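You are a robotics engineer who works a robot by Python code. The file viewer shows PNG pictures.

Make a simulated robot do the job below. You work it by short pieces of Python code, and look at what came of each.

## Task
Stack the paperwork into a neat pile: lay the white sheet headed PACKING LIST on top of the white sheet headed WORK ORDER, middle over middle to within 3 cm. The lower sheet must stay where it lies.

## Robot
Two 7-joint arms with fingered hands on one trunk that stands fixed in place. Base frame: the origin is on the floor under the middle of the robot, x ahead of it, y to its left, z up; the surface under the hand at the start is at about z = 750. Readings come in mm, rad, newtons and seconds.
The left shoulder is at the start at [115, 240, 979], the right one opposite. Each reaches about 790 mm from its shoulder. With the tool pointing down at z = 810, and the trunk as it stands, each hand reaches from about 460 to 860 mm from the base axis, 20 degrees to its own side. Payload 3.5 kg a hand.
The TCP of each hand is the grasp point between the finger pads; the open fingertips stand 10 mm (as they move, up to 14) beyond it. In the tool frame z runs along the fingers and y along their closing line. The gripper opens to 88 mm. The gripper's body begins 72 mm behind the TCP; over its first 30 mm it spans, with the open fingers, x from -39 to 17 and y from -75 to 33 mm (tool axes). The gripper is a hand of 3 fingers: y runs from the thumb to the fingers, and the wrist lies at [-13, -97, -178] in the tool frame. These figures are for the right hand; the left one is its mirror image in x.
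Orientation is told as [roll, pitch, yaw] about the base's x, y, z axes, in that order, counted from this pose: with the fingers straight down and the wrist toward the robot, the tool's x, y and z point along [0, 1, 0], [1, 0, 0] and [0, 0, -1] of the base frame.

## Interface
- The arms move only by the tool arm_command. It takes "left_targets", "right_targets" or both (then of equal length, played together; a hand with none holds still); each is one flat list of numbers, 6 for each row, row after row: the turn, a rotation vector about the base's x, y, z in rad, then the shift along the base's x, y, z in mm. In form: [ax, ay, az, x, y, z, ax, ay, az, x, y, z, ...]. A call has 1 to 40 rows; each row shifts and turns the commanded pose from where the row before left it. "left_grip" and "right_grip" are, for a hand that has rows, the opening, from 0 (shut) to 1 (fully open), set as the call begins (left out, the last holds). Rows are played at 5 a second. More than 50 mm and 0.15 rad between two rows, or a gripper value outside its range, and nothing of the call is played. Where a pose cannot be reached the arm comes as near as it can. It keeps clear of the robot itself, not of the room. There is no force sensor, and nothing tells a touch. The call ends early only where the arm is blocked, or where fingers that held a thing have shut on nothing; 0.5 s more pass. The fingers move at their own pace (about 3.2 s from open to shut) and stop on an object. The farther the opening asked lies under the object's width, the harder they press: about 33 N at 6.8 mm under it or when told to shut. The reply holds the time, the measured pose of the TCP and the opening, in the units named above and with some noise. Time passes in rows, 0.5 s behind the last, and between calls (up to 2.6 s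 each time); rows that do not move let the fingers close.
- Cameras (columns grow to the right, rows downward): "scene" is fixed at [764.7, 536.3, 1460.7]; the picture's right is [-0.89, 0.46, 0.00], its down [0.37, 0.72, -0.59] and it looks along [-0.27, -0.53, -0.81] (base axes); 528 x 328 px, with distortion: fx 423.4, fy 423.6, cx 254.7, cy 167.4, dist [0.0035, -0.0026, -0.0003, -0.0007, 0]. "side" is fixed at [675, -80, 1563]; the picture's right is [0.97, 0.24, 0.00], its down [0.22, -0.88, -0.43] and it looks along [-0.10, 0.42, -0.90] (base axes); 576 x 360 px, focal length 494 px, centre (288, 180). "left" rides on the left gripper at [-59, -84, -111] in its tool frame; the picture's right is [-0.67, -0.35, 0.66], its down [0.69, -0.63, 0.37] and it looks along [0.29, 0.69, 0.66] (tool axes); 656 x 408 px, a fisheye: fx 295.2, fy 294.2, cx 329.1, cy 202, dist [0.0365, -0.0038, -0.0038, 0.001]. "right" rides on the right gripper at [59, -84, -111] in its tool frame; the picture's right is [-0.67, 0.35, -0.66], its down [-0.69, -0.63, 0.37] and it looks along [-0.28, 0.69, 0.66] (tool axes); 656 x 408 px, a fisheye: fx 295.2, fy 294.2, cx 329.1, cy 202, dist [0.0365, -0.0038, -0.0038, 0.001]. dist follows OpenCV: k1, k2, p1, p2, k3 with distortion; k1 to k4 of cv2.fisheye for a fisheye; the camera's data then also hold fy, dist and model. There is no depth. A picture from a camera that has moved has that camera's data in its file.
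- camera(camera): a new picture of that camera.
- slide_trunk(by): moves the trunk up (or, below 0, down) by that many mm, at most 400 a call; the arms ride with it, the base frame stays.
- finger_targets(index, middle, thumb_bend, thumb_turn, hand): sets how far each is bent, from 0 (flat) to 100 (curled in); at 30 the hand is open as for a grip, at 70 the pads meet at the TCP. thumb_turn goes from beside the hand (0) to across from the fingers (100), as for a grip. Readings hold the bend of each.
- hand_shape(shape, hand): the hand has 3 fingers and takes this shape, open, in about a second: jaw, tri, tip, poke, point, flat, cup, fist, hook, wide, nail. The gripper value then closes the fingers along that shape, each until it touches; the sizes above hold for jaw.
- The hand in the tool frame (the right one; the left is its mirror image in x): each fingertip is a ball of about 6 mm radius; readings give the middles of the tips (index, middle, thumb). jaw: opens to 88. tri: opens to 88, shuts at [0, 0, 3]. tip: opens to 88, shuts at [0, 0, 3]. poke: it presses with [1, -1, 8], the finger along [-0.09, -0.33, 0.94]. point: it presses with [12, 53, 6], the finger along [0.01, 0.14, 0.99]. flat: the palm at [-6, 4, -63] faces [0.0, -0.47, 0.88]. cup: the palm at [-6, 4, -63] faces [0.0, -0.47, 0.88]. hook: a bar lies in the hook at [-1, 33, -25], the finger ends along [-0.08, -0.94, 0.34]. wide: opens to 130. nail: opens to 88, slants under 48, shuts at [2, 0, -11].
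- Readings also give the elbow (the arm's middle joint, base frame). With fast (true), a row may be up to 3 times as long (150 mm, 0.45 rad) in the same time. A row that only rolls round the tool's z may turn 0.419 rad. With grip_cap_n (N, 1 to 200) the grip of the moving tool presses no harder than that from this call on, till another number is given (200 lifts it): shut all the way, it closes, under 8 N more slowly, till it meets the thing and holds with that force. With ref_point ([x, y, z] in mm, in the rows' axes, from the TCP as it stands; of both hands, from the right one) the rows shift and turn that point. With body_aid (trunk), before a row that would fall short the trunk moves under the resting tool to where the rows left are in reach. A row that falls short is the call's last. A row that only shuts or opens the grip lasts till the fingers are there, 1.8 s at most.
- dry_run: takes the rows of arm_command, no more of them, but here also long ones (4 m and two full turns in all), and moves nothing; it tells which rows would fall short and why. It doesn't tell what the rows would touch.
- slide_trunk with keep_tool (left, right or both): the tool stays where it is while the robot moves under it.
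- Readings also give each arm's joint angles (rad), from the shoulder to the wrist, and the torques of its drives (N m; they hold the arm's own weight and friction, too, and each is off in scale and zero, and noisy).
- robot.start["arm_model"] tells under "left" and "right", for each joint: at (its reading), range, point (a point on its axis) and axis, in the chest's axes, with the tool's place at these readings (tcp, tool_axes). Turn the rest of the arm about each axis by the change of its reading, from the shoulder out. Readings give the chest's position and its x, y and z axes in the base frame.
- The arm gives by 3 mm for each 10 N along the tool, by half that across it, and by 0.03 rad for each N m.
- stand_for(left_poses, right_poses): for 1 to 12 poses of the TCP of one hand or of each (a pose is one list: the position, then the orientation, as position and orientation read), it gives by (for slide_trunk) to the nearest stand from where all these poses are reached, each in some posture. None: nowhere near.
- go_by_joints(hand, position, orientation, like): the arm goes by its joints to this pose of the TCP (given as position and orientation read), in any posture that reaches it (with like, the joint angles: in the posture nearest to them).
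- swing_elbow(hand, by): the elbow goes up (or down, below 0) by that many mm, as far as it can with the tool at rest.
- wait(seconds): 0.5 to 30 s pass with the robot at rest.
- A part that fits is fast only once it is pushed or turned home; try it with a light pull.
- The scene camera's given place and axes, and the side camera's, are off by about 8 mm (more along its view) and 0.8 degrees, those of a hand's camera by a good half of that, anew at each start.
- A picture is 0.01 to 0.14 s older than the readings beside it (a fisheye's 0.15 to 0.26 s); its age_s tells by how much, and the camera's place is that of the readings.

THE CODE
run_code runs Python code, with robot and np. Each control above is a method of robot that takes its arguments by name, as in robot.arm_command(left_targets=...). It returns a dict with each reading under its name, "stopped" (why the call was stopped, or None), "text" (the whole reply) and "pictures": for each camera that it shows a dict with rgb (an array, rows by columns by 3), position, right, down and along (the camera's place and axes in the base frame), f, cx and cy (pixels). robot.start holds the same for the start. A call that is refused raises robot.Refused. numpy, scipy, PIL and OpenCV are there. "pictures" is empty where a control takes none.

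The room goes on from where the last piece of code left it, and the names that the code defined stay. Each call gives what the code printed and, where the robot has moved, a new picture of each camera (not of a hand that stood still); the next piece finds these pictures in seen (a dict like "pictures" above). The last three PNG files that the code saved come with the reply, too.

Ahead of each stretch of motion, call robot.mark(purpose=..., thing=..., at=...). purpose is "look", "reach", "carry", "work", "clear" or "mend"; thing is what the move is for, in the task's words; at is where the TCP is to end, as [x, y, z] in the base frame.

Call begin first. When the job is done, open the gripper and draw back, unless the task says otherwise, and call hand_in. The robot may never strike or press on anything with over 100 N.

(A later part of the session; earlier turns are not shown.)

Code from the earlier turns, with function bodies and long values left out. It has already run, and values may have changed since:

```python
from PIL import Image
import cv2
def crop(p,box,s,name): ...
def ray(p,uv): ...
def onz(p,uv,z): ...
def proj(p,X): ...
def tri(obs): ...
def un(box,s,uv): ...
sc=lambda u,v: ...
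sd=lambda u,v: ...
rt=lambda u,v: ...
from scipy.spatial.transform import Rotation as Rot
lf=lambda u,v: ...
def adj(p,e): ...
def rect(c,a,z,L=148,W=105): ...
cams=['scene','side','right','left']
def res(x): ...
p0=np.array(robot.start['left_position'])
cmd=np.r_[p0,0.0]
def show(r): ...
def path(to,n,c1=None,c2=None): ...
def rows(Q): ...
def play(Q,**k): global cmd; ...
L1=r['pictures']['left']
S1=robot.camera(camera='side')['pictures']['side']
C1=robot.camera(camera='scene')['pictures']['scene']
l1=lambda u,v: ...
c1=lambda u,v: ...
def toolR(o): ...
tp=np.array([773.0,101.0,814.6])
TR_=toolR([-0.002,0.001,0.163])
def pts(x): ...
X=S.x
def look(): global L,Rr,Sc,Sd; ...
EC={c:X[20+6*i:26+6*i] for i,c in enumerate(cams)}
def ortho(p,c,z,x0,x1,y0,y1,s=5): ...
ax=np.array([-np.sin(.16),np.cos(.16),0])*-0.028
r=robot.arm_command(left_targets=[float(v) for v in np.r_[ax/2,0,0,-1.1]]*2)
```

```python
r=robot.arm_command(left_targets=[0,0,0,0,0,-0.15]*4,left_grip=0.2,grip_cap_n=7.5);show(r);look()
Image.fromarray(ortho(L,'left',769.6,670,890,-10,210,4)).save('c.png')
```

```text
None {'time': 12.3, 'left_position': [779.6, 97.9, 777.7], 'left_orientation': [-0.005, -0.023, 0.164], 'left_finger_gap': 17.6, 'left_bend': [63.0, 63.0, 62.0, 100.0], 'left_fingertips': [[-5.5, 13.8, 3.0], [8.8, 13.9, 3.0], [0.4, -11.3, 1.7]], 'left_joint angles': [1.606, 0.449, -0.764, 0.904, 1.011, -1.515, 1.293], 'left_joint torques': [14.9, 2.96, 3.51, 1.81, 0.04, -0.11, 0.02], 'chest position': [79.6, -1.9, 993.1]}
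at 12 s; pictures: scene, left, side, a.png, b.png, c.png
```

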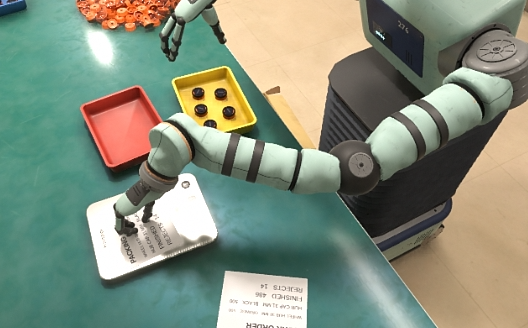

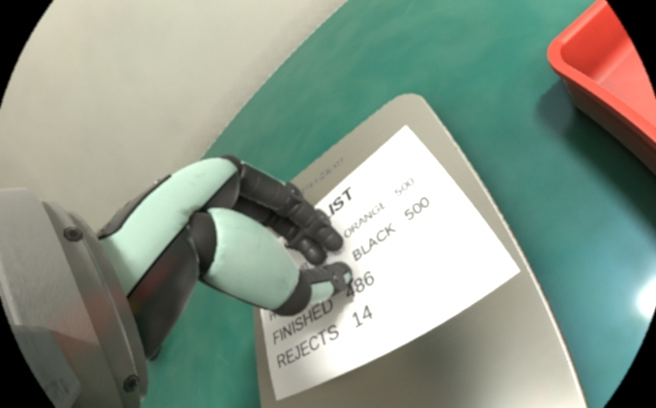

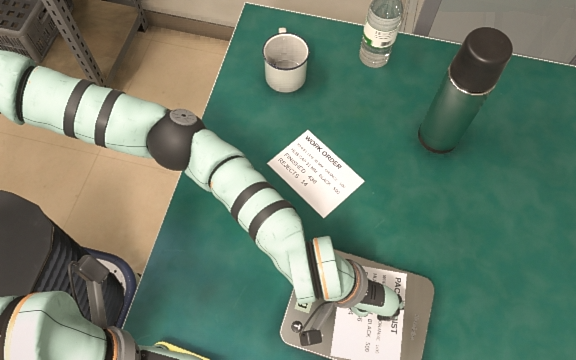

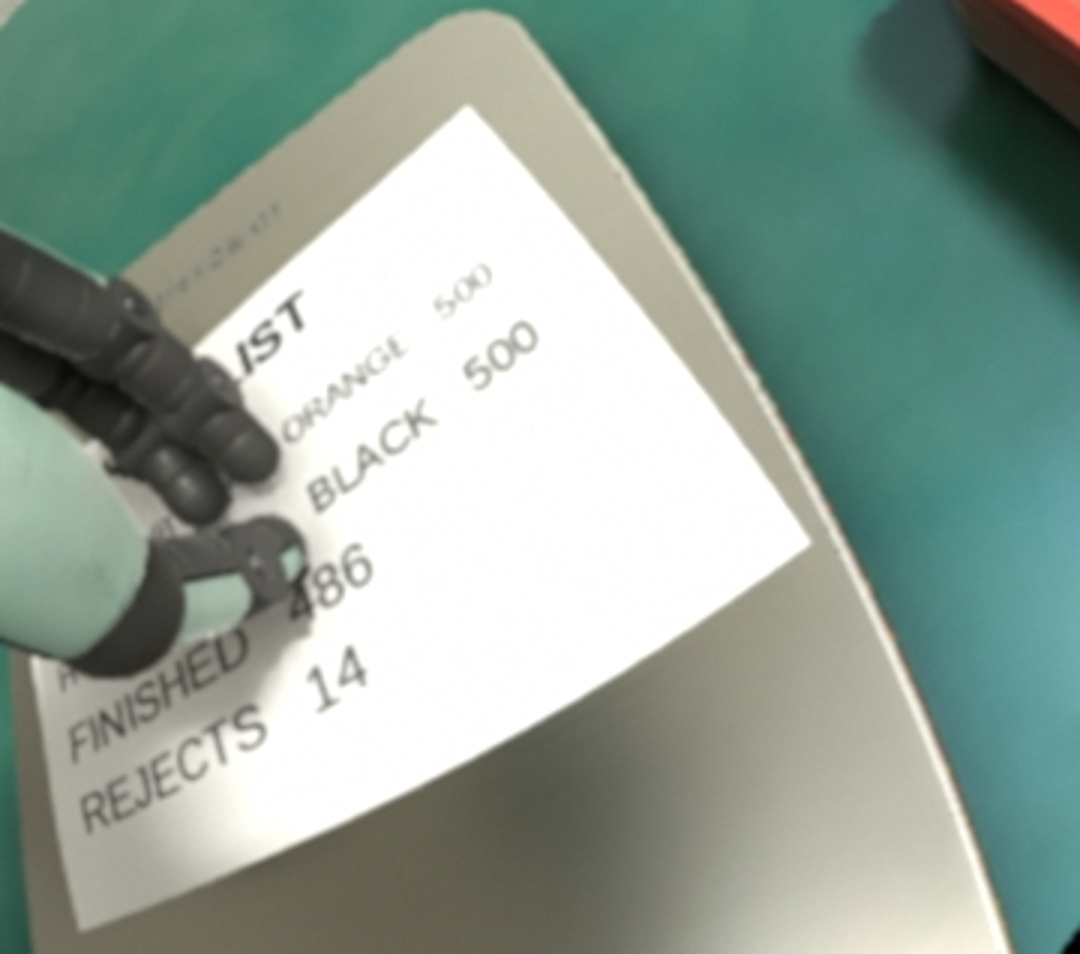

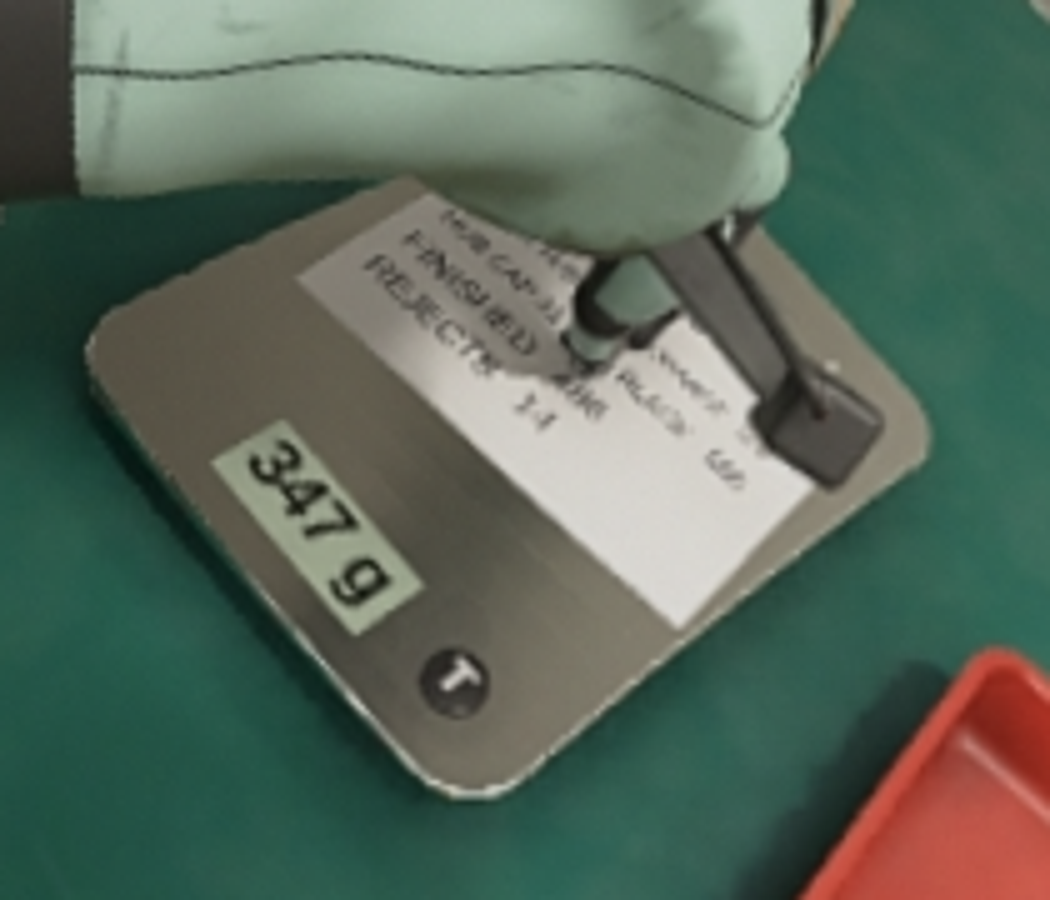

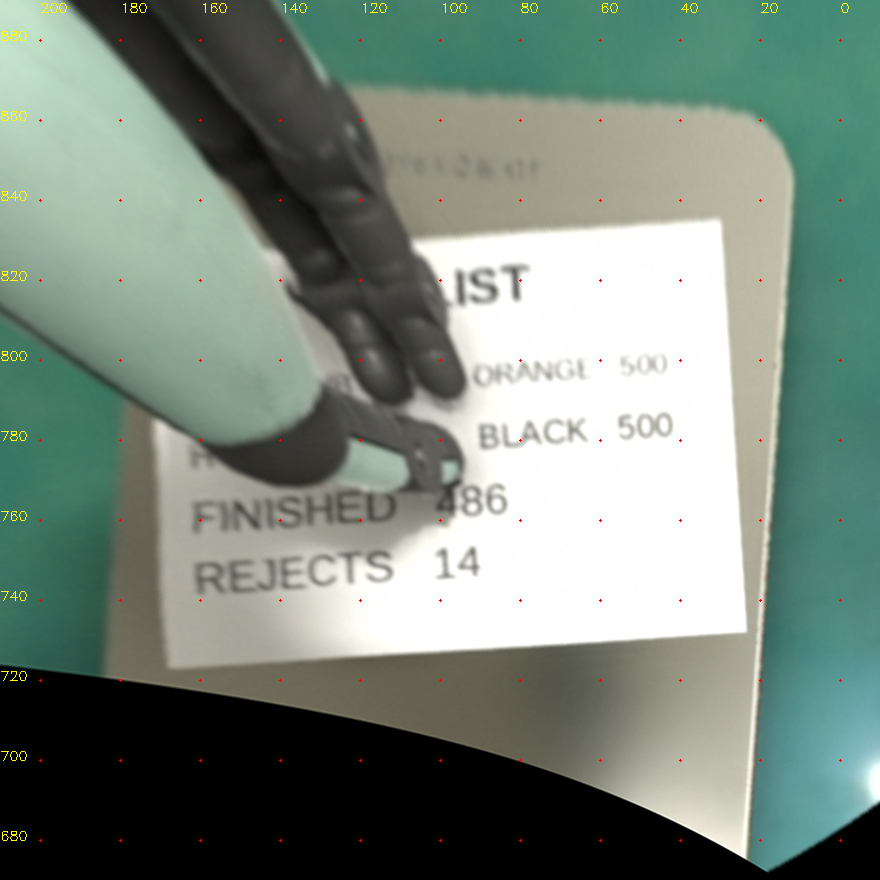

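```python
A=lambda p,c:adj(p,EC[c])
l1=lambda u,v:(A(L1,'left'),un((270,120),4,(u,v)))
c1=lambda u,v:(A(C1,'scene'),un((70,155),7,(u,v)))
s1=lambda u,v:(A(S1,'side'),un((270,230),6,(u,v)))
for n,ob in {'midPIP':[c1(277,462),s1(850,403)],'midMCP':[c1(335,345),s1(790,368)],'idxPIP':[c1(285,385),s1(808,480),l1(20,235)],'idxDIP':[s1(760,485),l1(135,315)],'midDIP':[c1(335,510),l1(70,385)],'thIP':[c1(620,295),l1(320,790),s1(455,440)]}.items():
    x,e=tri(ob);print(n,TR_.T@(x-tp),e)
cur=np.array(r['left_position']);curR=toolR(r['left_orientation'])
def seq(poses,p=None,R=None):
    p=cur if p is None else p;R=curR if R is None else R;out=[]
    for q in poses:
        R2=toolR(q[3:]);out+=list(Rot.from_matrix(R2@R.T).as_rotvec())+list(np.array(q[:3])-p);p=np.array(q[:3]);R=R2
    return [float(v) for v in out]
for a in (4,15,25):
  for be in (20,):
    a_=np.radians(a);c=np.array([742,160]);l=np.array([-np.sin(a_),np.cos(a_)]);g=c+62*l;pt=np.radians(90-be)
    lw=np.array([-np.sin(X[2]),np.cos(X[2])]);gw=X[:2]+62*lw
    ps=[[742,160,777,0,-.02,a_+.1],[742,165,810,0,-.02,a_+.1],[*(g+50*l),815,0,pt,a_+np.pi/2],[*(g+35*l),775,0,pt,a_+np.pi/2],[*g,770,0,pt,a_+np.pi/2],[*g,840,0,pt,a_+np.pi/2],[*gw,840,0,pt,X[2]+np.pi/2],[*gw,768,0,pt,X[2]+np.pi/2],[*(gw+20*lw),768,0,.4,X[2]+np.pi/2],[*(gw+50*lw),880,0,.4,X[2]+np.pi/2]]
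    print(a,be,robot.dry_run(left_targets=seq(ps))['text'])
```

```text
midPIP [  9.6  51.3 -35.3] [0.1, 0.1]
midMCP [  9.5  29.  -66.1] [1.2, 1.2]
idxPIP [ -9.   40.7 -34.9] [0.1, 0.4, 0.5]
idxDIP [ -8.3  33.8 -16.4] [0.8, 0.8]
midDIP [11.6 45.1 -7.3] [0.2, 0.2]
thIP [ -1.3 -39.  -11.1] [2.6, 3.2, 0.8]
4 20 left hand would fall short: row 3, 4, 5, 9, 10 (row 3: the arm is stretched; short by 13.0 mm and 0.244 rad; another posture of the arm reaches the last pose; with body_aid the robot looks for a place from which the rows are in reach)
left fingertips at the last pose, as now bent (base frame): [[539.0, 402.0, 869.0], [531.0, 391.0, 869.0], [556.0, 385.0, 881.0]]
15 20 every row is in reach
left fingertips at the last pose, as now bent (base frame): [[539.0, 402.0, 869.0], [531.0, 391.0, 869.0], [556.0, 385.0, 881.0]]
25 20 every row is in reach
left fingertips at the last pose, as now bent (base frame): [[539.0, 402.0, 869.0], [531.0, 391.0, 869.0], [556.0, 385.0, 881.0]]
at 12 s; pictures: scene, side
```

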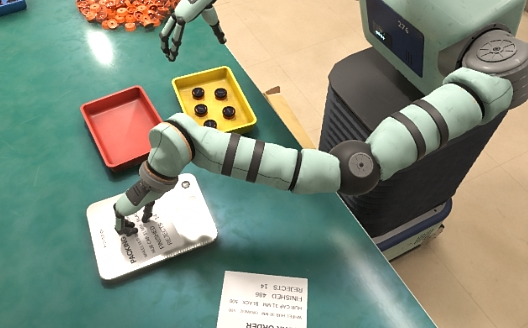

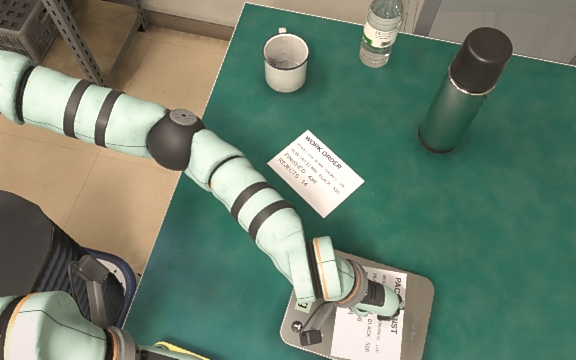

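```python
cmd=np.array([779.6,97.9,777.7,.164])
robot.mark(purpose='work',thing='white sheet headed PACKING LIST',at=[754,160,777.7])
r=play(path([754,160,777.7,.12],11));look()
Sd=robot.camera(camera='side')['pictures']['side']
Image.fromarray(ortho(Rr,'right',769.6,630,890,0,280,4)).save('b.png')
Image.fromarray(ortho(Sc,'scene',769.6,630,890,0,280,4)).save('c.png')
```

```text
None {'time': 15.1, 'left_position': [752.8, 160.8, 778.2], 'left_orientation': [-0.005, -0.027, 0.117], 'left_finger_gap': 16.9, 'left_bend': [61.0, 62.0, 62.0, 100.0], 'left_fingertips': [[-4.8, 14.3, 3.8], [8.4, 15.3, 2.9], [0.0, -14.1, 2.4]], 'left_joint angles': [1.454, 0.649, -0.698, 1.211, 1.089, -1.593, 1.278], 'left_joint torques': [11.94, 4.84, 3.46, 1.1, -0.1, -0.4, -0.16], 'chest position': [79.4, -1.9, 993.1]}
at 15 s; pictures: scene, left, side, a.png, b.png, c.png
```

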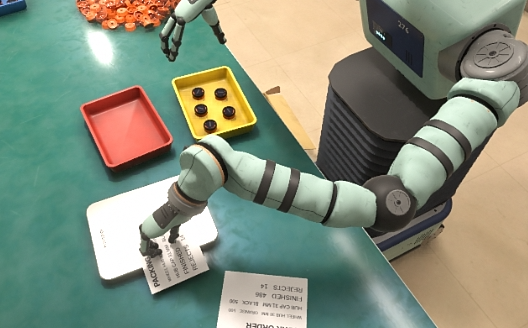

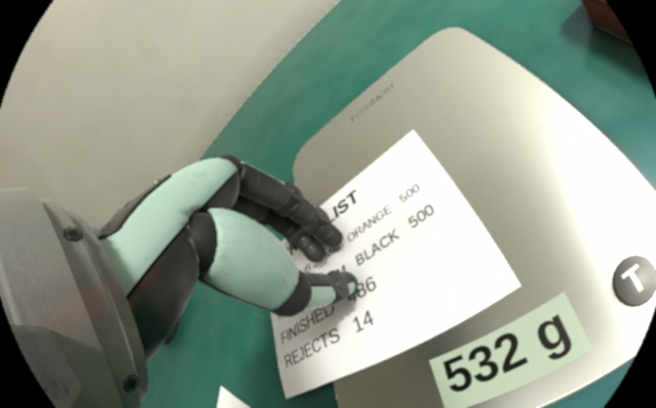

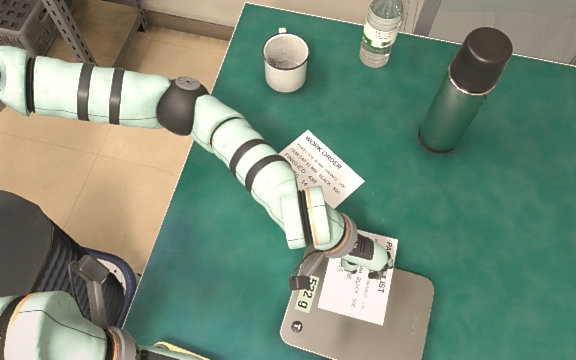

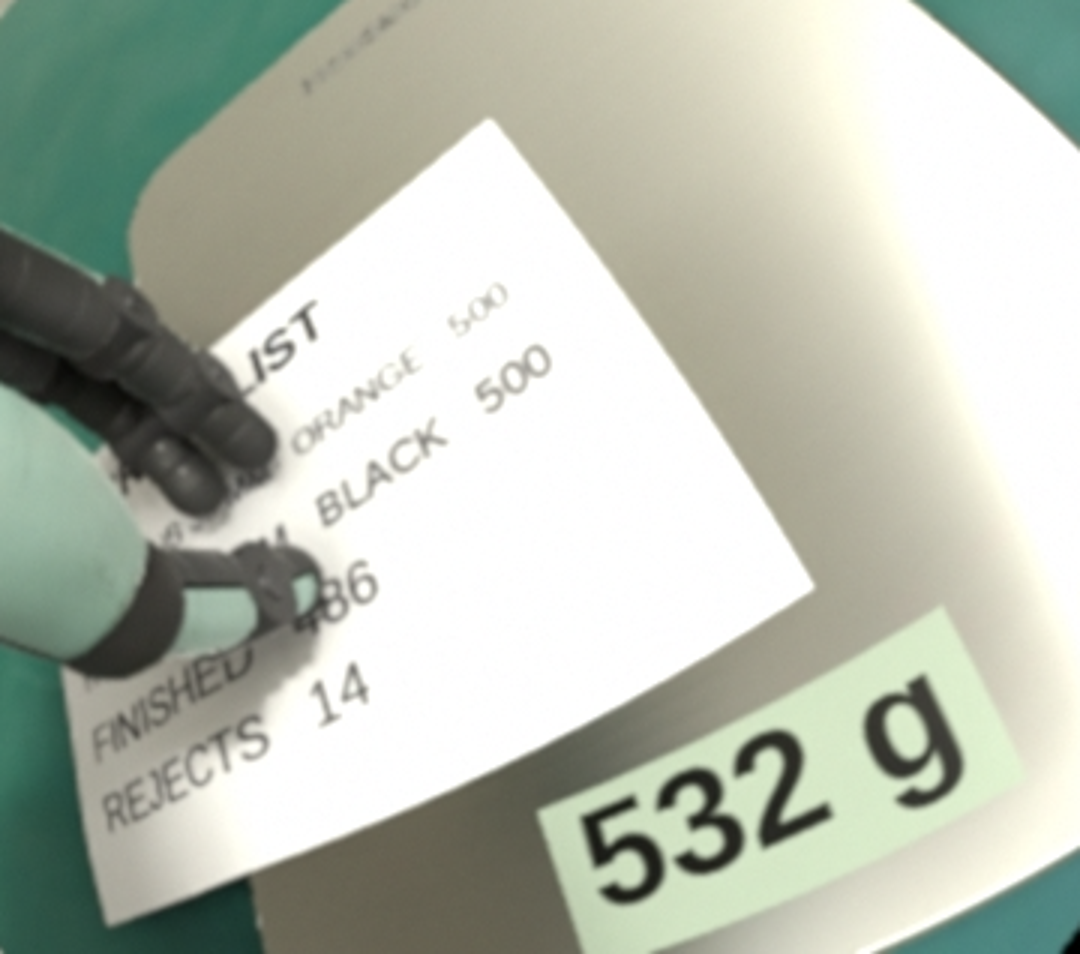

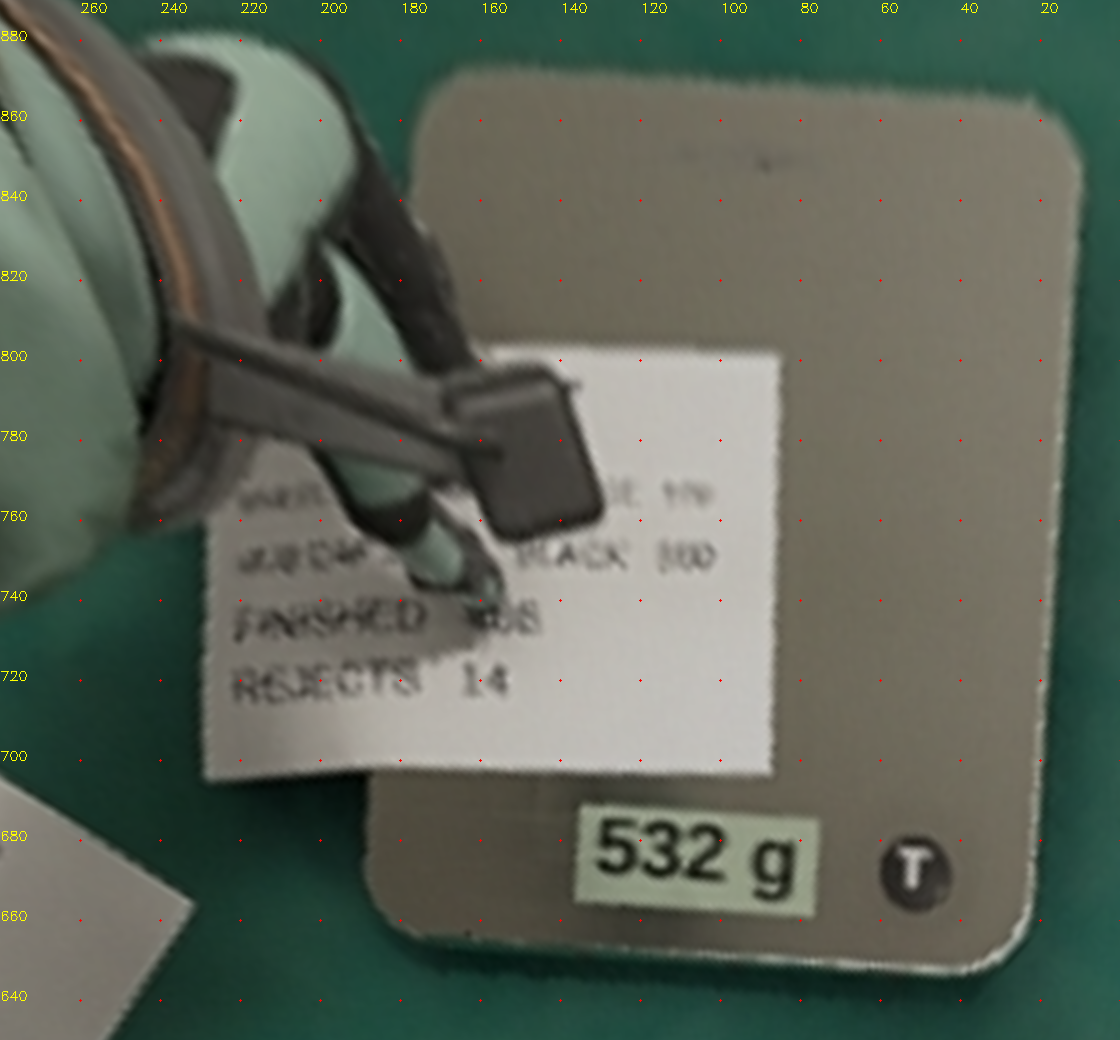

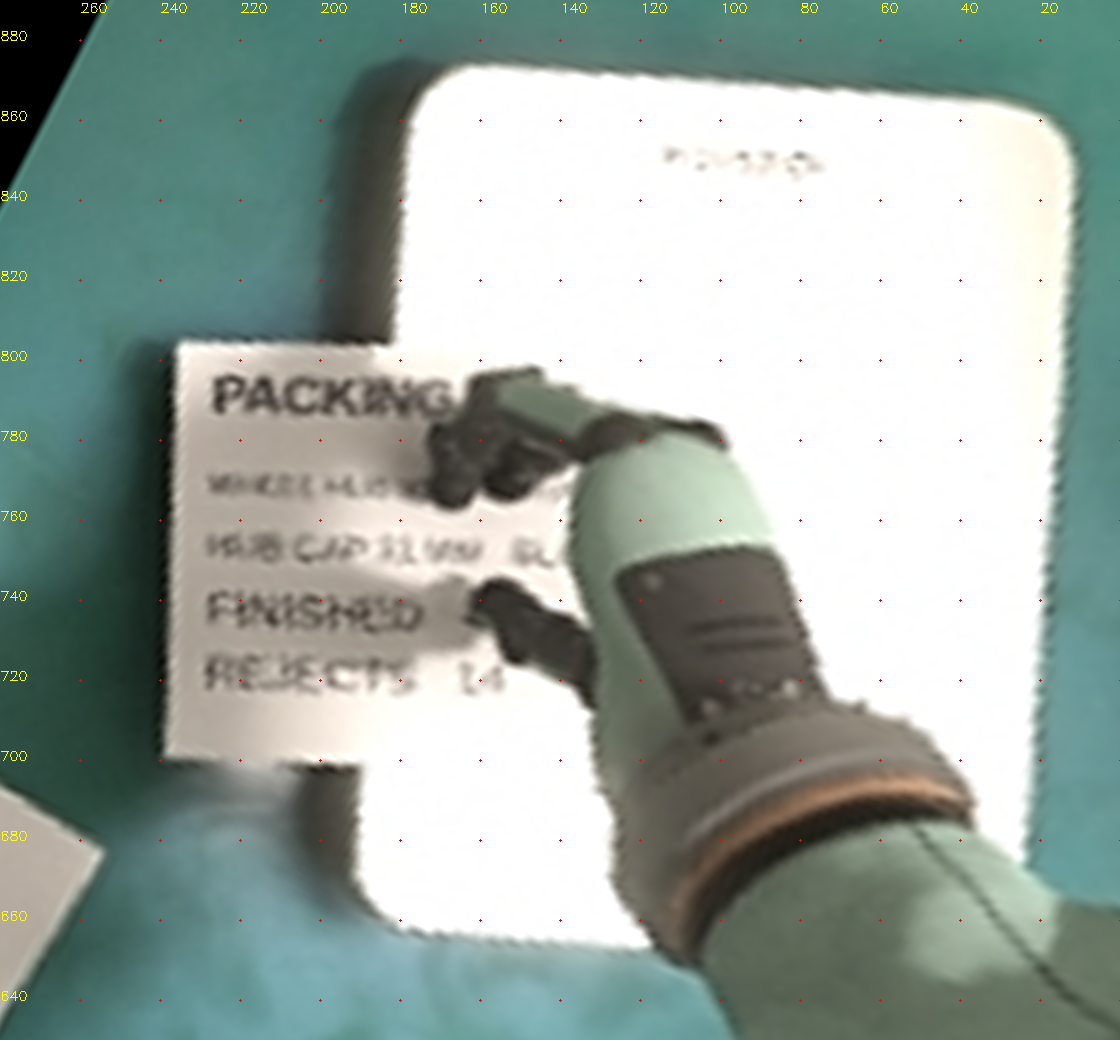

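```python
def viaz(p,c,xy,z=769.6):
    q=A(p,c);return (q,proj(q,[xy[0],xy[1],z])[0])
o4=lambda u,v:(890-v/4,280-u/4)
lc=lambda u,v:(A(L,'left'),un((250,90),3,(u,v)))
print('BL',tri([lc(107,927),viaz(Rr,'right',o4(204,781)),viaz(Sc,'scene',o4(164,757))]))
print('BR',tri([lc(815,587),viaz(Rr,'right',o4(773,775))]))
print('TR',tri([lc(490,116),viaz(Rr,'right',o4(780,353))]))
print('edge',tri([lc(249,877),viaz(Rr,'right',o4(370,768)),viaz(Sc,'scene',o4(362,765))]))
print('WO BR',tri([(A(L,'left'),(220.5,386)),viaz(Rr,'right',o4(195,905)),viaz(Sc,'scene',o4(105,852))]))
cur=np.array(r['left_position']);curR=toolR(r['left_orientation'])
crop(Rr,(60,0,260,160),6,'a.png');crop(Sc,(120,120,280,300),6,'b.png');crop(Sd,(250,160,410,330),6,'c.png')
ps=[[750,162,805,0,-.05,.1],[680,215,800,0,-.8,-.3],[720,202,772,0,-.8,-.3],[720,202,900,0,-.8,-.3],[610,330,900,0,-.8,.72],[575,318,768,0,-.75,.72],[545,290,850,0,-.6,.72]]
print(robot.dry_run(left_targets=seq(ps))['text']);print(r['left_elbow'])
```

```text
BL (array([700.7, 235.4, 761.3]), [1.4, 0.8, 0.7])
BR (array([700.5,  89.3, 762.2]), [0.6, 0.6])
TR (array([808.1,  86.9, 763.4]), [0.5, 0.5])
edge (array([699.3, 188.8, 768.5]), [1.1, 0.7, 0.6])
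WO BR (array([686.9, 249.3, 776.7]), [33.3, 27.1, 11.5])
every row is in reach
left fingertips at the last pose, as now bent (base frame): [[560.0, 296.0, 852.0], [550.0, 306.0, 853.0], [538.0, 283.0, 837.0]]
[413.8, 320.7, 901.1]
at 15 s; pictures: scene, side, a.png, b.png, c.png
```

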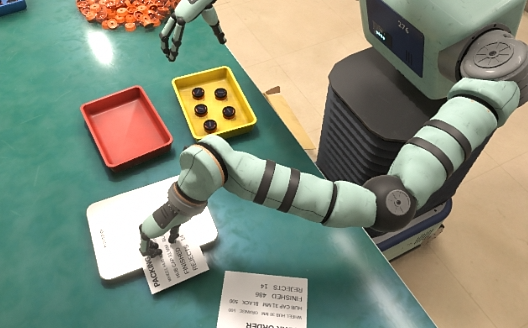

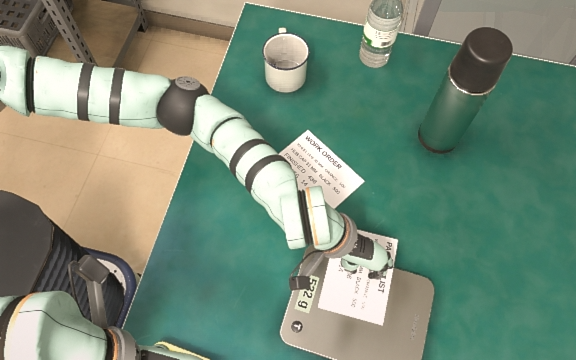

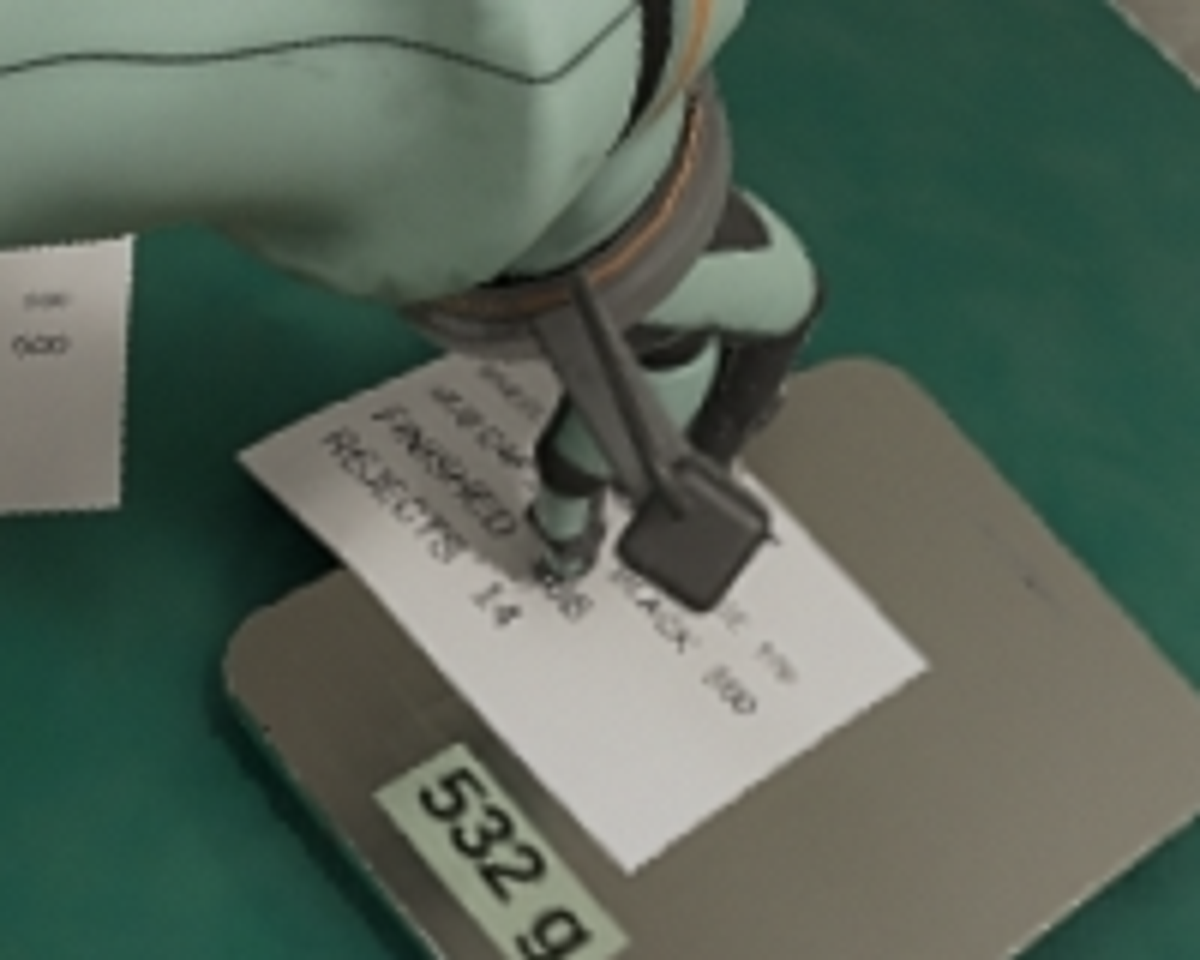

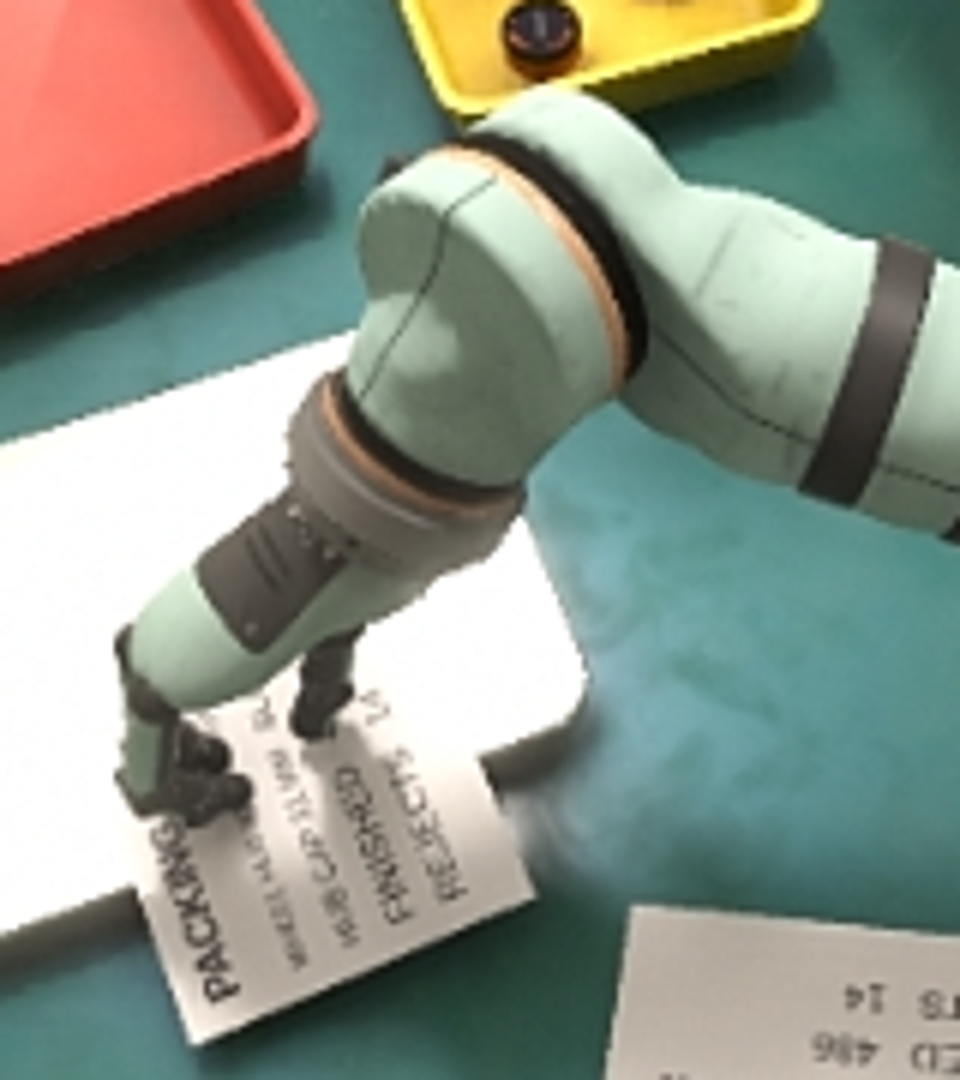

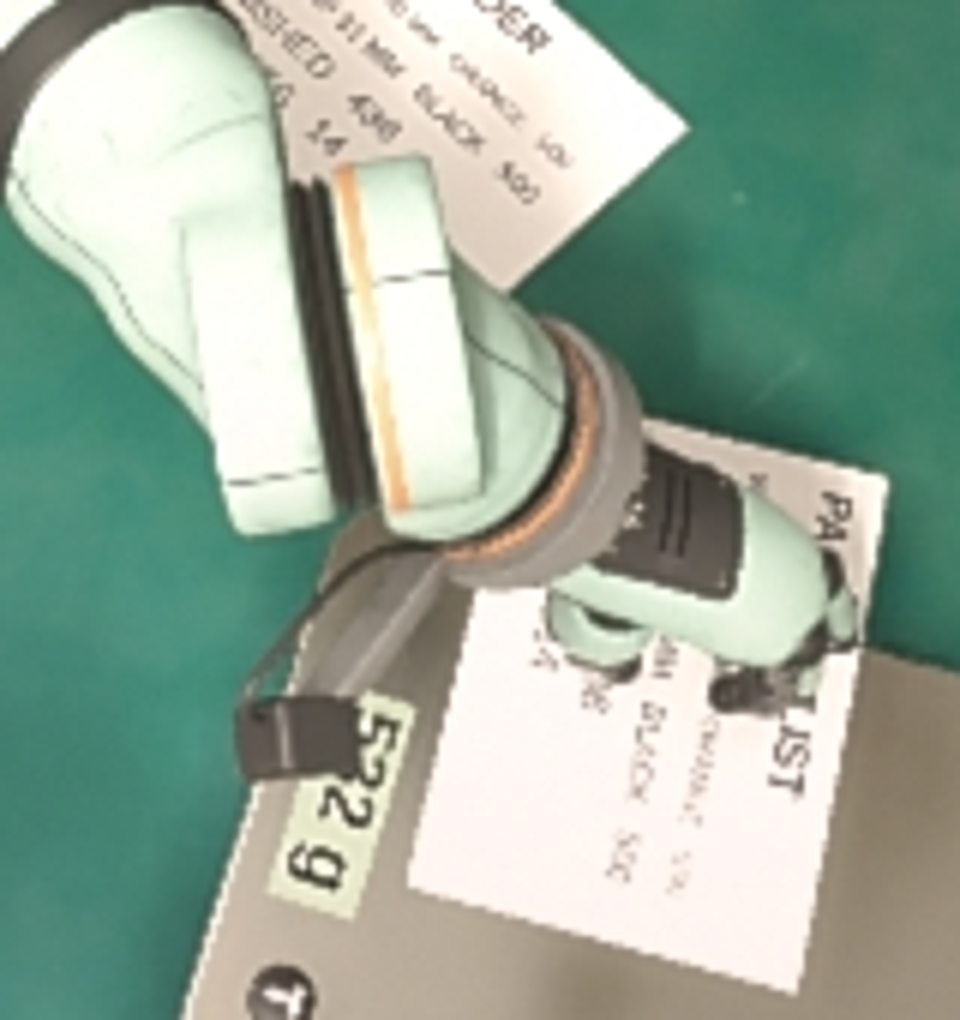

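```python
M=robot.start['arm_model']['left']
CH=np.array(r['chest position']);CA=np.array(r['chest axes']).T
def fk(q):
    R=np.eye(3);t=np.zeros(3);Ps=[];As=[]
    for i in range(7):
        p=np.array(M['point'][i]);a=np.array(M['axis'][i]);Ps.append(CH+CA@(R@p+t));As.append(CA@R@a)
        Ri=Rot.from_rotvec(a*(q[i]-M['at'][i])).as_matrix();t=t+R@(p-Ri@p);R=R@Ri
    return CH+CA@(R@np.array(M['tcp'])+t),CA@R@np.array(M['tool_axes']).T,np.array(Ps),np.array(As)
def ik(q,p,R):
    q=np.array(q,float)
    for _ in range(30):
        t,Rt,Ps,As=fk(q);e=np.r_[(p-t)/1000,Rot.from_matrix(R@Rt.T).as_rotvec()*.3]
        if np.linalg.norm(e)<1e-5:break
        J=np.r_[np.cross(As,(t-Ps)/1000).T,As.T*.3];q+=J.T@np.linalg.solve(J@J.T+1e-5*np.eye(6),e)
    return q
def sim(q,poses,n=20):
    for a,b in zip(poses[:-1],poses[1:]):
        for s in np.linspace(0,1,n+1)[1:]:
            x=np.array(a)*(1-s)+np.array(b)*s;q=ik(q,x[:3],toolR(x[3:]))
        Ps=fk(q)[2];print(np.array(b[:3]),np.round(q,2).tolist(),'elbow',Ps[3],'wrist',Ps[5])
    return q
print(fk(r['left_joint angles'])[0],fk(r['left_joint angles'])[2][3])
sim(M['at'],[[*p0,0,0,0],[775,101,812,0,0,.16],[779,99,778,0,0,.16],[753,161,778,0,-.03,.12]])
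c6=[*cur,*r['left_orientation']]
for yw in (-.15,):
  ps=[[750,162,805,0,-.05,.1],[680,208,800,0,-.8,yw],[720,202,772,0,-.8,yw],[720,202,900,0,-.8,yw],[610,330,900,0,-.8,yw+1.02],[575,318,768,0,-.75,yw+1.02],[545,290,850,0,-.6,yw+1.02]]
  sim(r['left_joint angles'],[c6]+ps)
print([onz(A(Sd,'side'),uv,750) for uv in [(246,3),(190,155),(127,327)]])
```

```text
[749.8 157.5 784.5] [413.7 317.5 902.2]
[775 101 812] [-1.09, 3.43, 0.95, 0.32, 2.38, -1.03, 0.93] elbow [ 396.5  177.3 1006.7] wrist [673.2 101.8 988.1]
[779  99 778] [-1.18, 3.64, -0.76, 0.16, 4.19, -0.99, 0.7] elbow [393.5 167.9 972.7] wrist [671.3  96.9 953.1]
[753 161 778] [-0.87, 3.67, -0.41, 0.88, 4.2, -0.58, 0.01] elbow [ 379.6  130.5 1045. ] wrist [650.  161.3 952.8]
[750 162 805] [1.47, 0.67, -0.68, 1.24, 1.11, -1.62, 1.27] elbow [414.3 323.3 909.8] wrist [643.6 164.1 977.8]
[680 208 800] [0.83, 0.97, -0.56, 1.93, 0.06, -0.87, 1.46] elbow [282.  447.4 829.8] wrist [489.  249.7 854.4]
[720 202 772] [0.9, 0.87, -0.61, 1.71, -0.05, -0.74, 1.44] elbow [303. 421. 818.] wrist [529.  243.7 826.4]
[720 202 900] [1.12, 1.05, -0.6, 1.86, 0.4, -0.96, 1.36] elbow [331.6 443.1 892.5] wrist [529.  243.7 954.4]
[610 330 900] [0.93, 0.65, -0.3, 2.07, 0.25, -2.37, 1.8] elbow [321.9 369.7 791.1] wrist [474.5 189.1 954.4]
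[575 318 768] [0.67, 0.62, -0.46, 2.05, 0.08, -2.27, 2.04] elbow [252.9 378.2 745.7] wrist [441.4 179.3 832.1]
[545 290 850] [0.8, 0.38, -0.24, 2.26, 0.27, -2.59, 1.79] elbow [286.8 308.4 734.4] wrist [419.  160.3 942.1]
[array([405.6, 694. , 750. ]), array([408.5, 307. , 750. ]), array([411.4, -10.3, 750. ])]
at 15 s; pictures: none, as the robot has not moved
```

```python
def rows(Q):
    return [float(v) for a,b in zip(Q[:-1],Q[1:]) for v in np.r_[Rot.from_matrix(toolR(b[3:])@toolR(a[3:]).T).as_rotvec(),b[:3]-a[:3]]]
def show(r):
    print(r['stopped'],{k:r[k] for k in ['time','left_position','left_orientation','left_finger_gap','left_bend','left_fingertips','left_joint angles','left_joint torques','left_elbow','chest position']})
print(robot.dry_run(left_targets=[0,0,0,0,0,0])['text'])
cmd=np.array([754,160,772,0,-.027,.12])
Q=path([686,206,792,0,-.80,-.15],14,c1=[754,160,825,0,-.05,.12],c2=[690,206,825,0,-.7,-.12])
R_=np.array(rows(Q)).reshape(-1,6);print(np.linalg.norm(R_[:,:3],axis=1).max())
d=robot.dry_run(left_targets=rows(Q))['text'];print(d)
if 'every row' in d:
    robot.mark(purpose='reach',thing='white sheet headed PACKING LIST',at=[718,202,773])
    r=play(Q)
def look():
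    global L,Rr,Sd,Sc
    L,Rr,Sd,Sc=[robot.camera(camera=c)['pictures'][c] for c in ('left','right','side','scene')]
    crop(L,(230,120,530,380),4,'a.png');crop(Rr,(20,10,240,190),5,'b.png');crop(Sc,(120,170,330,328),6,'c.png')
look()
```

```text
every row is in reach
left fingertips at the last pose, as now bent (base frame): [[769.0, 158.0, 772.0], [768.0, 171.0, 773.0], [740.0, 159.0, 773.0]]
0.10483755265165269
every row is in reach
left fingertips at the last pose, as now bent (base frame): [[698.0, 200.0, 803.0], [699.0, 214.0, 804.0], [677.0, 208.0, 784.0]]
None {'time': 18.9, 'left_position': [685.7, 208.2, 795.8], 'left_orientation': [0.0, -0.797, -0.157], 'left_finger_gap': 17.0, 'left_bend': [61.0, 62.0, 63.0, 100.0], 'left_fingertips': [[-4.8, 14.3, 3.8], [8.4, 15.3, 2.9], [-0.4, -14.5, 3.3]], 'left_joint angles': [0.841, 0.972, -0.572, 1.923, 0.056, -0.867, 1.456], 'left_joint torques': [10.11, 5.6, 5.57, 2.54, -0.27, -0.05, 0.01], 'left_elbow': [286.8, 453.7, 828.8], 'chest position': [80.3, 1.1, 992.0]}
at 19 s; pictures: scene, left, side, a.png, b.png, c.png
```

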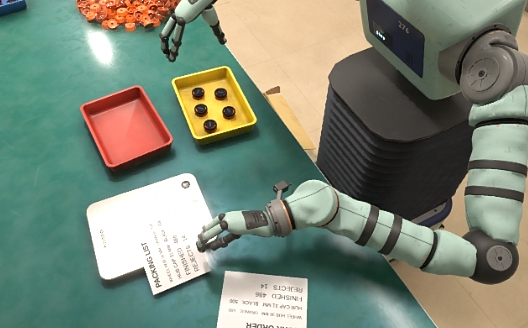

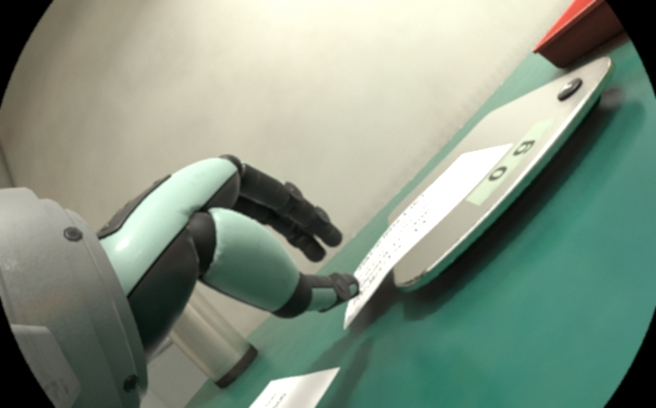

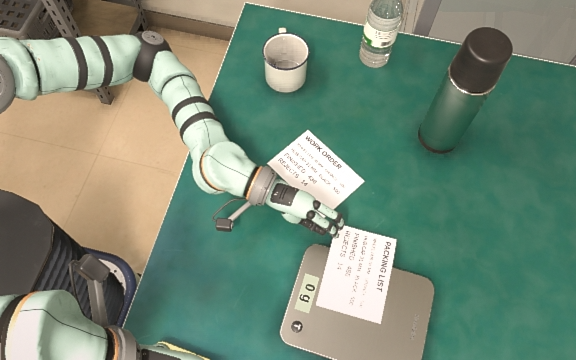

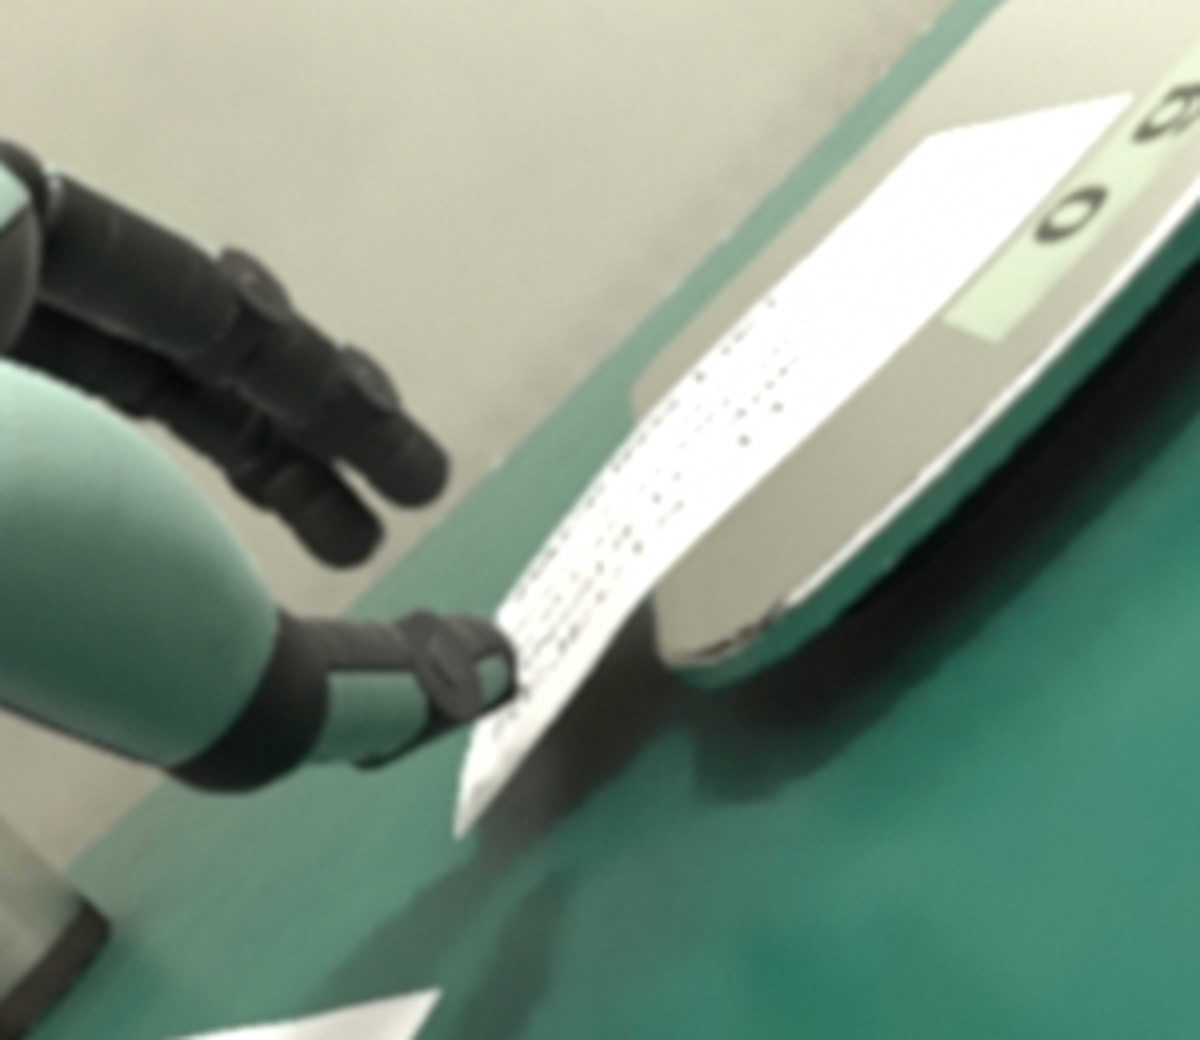

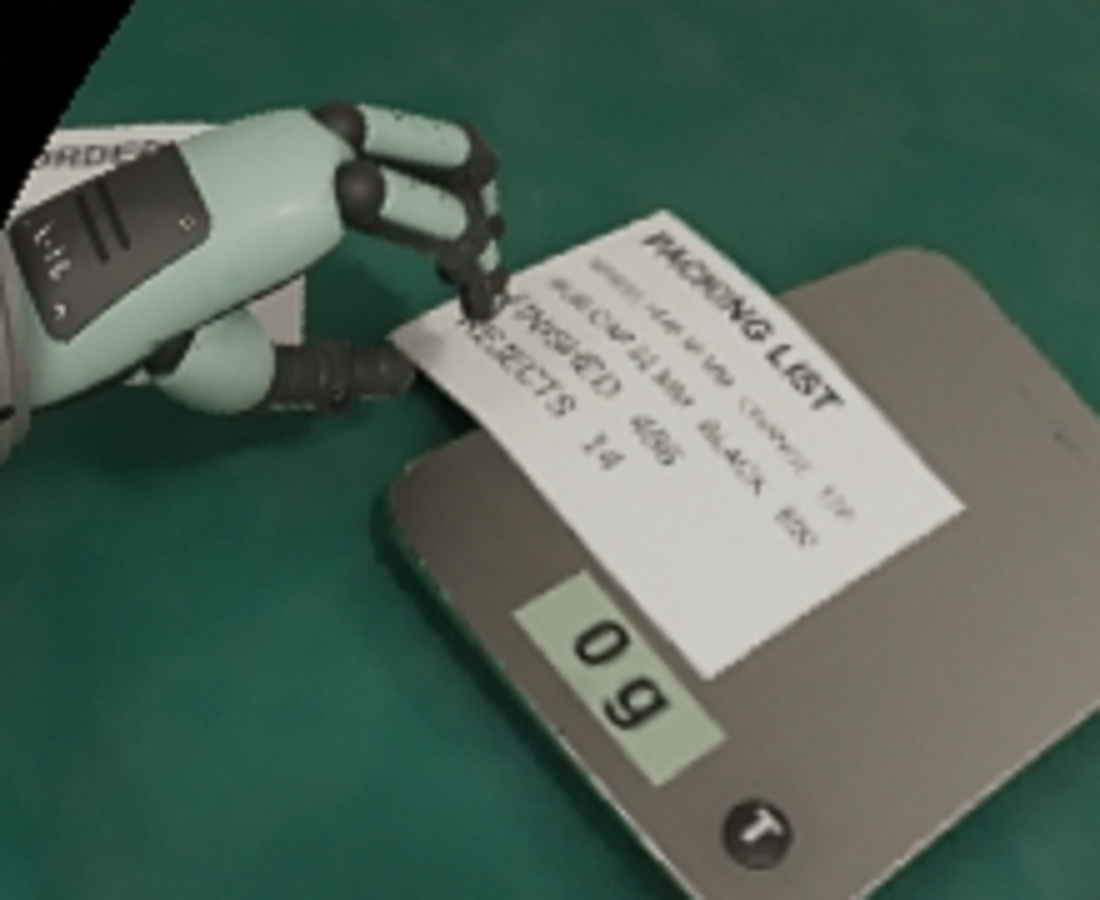

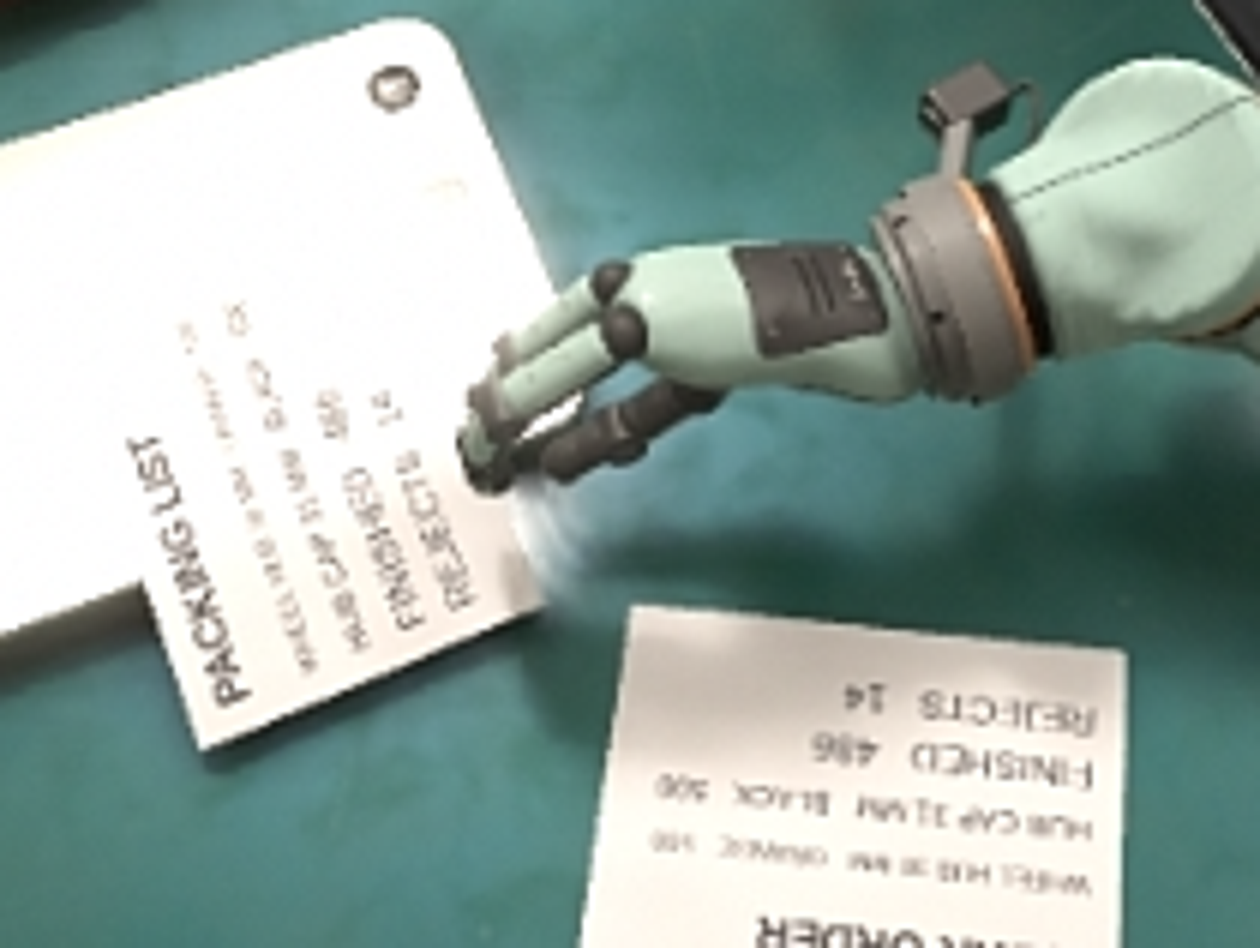

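```python
lc=lambda u,v:(A(L,'left'),un((230,120),4,(u,v)))
rc=lambda u,v:(A(Rr,'right'),un((20,10),5,(u,v)))
cc=lambda u,v:(A(Sc,'scene'),un((120,170),6,(u,v)))
cur=np.array(r['left_position']);curR=toolR(r['left_orientation'])
print('cam',L['position'],cur+curR@np.array([-59,-84,-111]))
print('BL',tri([lc(457,841),rc(385,335),cc(546,606)]))
print('BR',tri([lc(1134,93),rc(708,682)]))
print('TR',tri([lc(930,136),rc(966,508)]))
print('TL',tri([rc(665,210),cc(201,752)]))
print('WO BR',tri([lc(441,989),rc(303,343),cc(631,604)]))
def onx(p,uv,x):
    o,d=ray(p,uv);return o+d*(x-o[0])/d[0]
for uv in [(457,841),(520,762),(585,680),(620,622),(652,585),(750,487),(900,330)]: print(onx(*lc(*uv),699))
for n,ob in {'tip':[lc(481,652),rc(392,370),cc(562,460)],'IP':[lc(425,675),rc(335,377),cc(622,437)],'MCP':[lc(255,700),rc(272,378),cc(700,390)],'itip':[lc(414,472),rc(484,300)]}.items():
    x,e=tri(ob);print(n,x,curR.T@(x-cur),e)
print([cur+curR@np.array(t) for t in r['left_fingertips']])
Image.fromarray(ortho(Sd,'side',769.6,630,890,0,280,4)).save('b.png')
```

```text
cam [539.6 171.  811.9] [540.1 171.5 813.3]
BL (array([698.6, 238.1, 759.5]), [0.4, 0.2, 0.6])
BR (array([693.7,  91. , 770.1]), [0.5, 0.5])
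TR (array([798.8,  86.8, 770. ]), [0.3, 0.3])
TL (array([803.6, 234.5, 761.2]), [0.5, 0.5])
WO BR (array([676.7, 248.3, 754.7]), [3.6, 4.0, 1.6])
[699.  237.9 759.7]
[699.  221.7 762.9]
[699.  205.9 765.9]
[699.  196.3 768.8]
[699.  189.3 769.6]
[699.  169.8 770.1]
[699.  139.4 770.8]
tip [678.5 208.8 783.9] [ -0.5 -13.5   3.2] [1.1, 0.6, 0.7]
IP [661.2 211.5 789.6] [ -0.5 -21.7 -13.4] [2.2, 0.8, 2.1]
MCP [638.6 214.5 802.9] [ -1.2 -28.1 -39. ] [0.6, 4.0, 3.6]
itip [699.9 201.8 804.7] [-4.1 16.8  4.5] [0.1, 0.1]
[array([697.5, 201.5, 803.4]), array([699.6, 214.5, 804.7]), array([678. , 209. , 783.1])]
at 19 s; pictures: b.png
```

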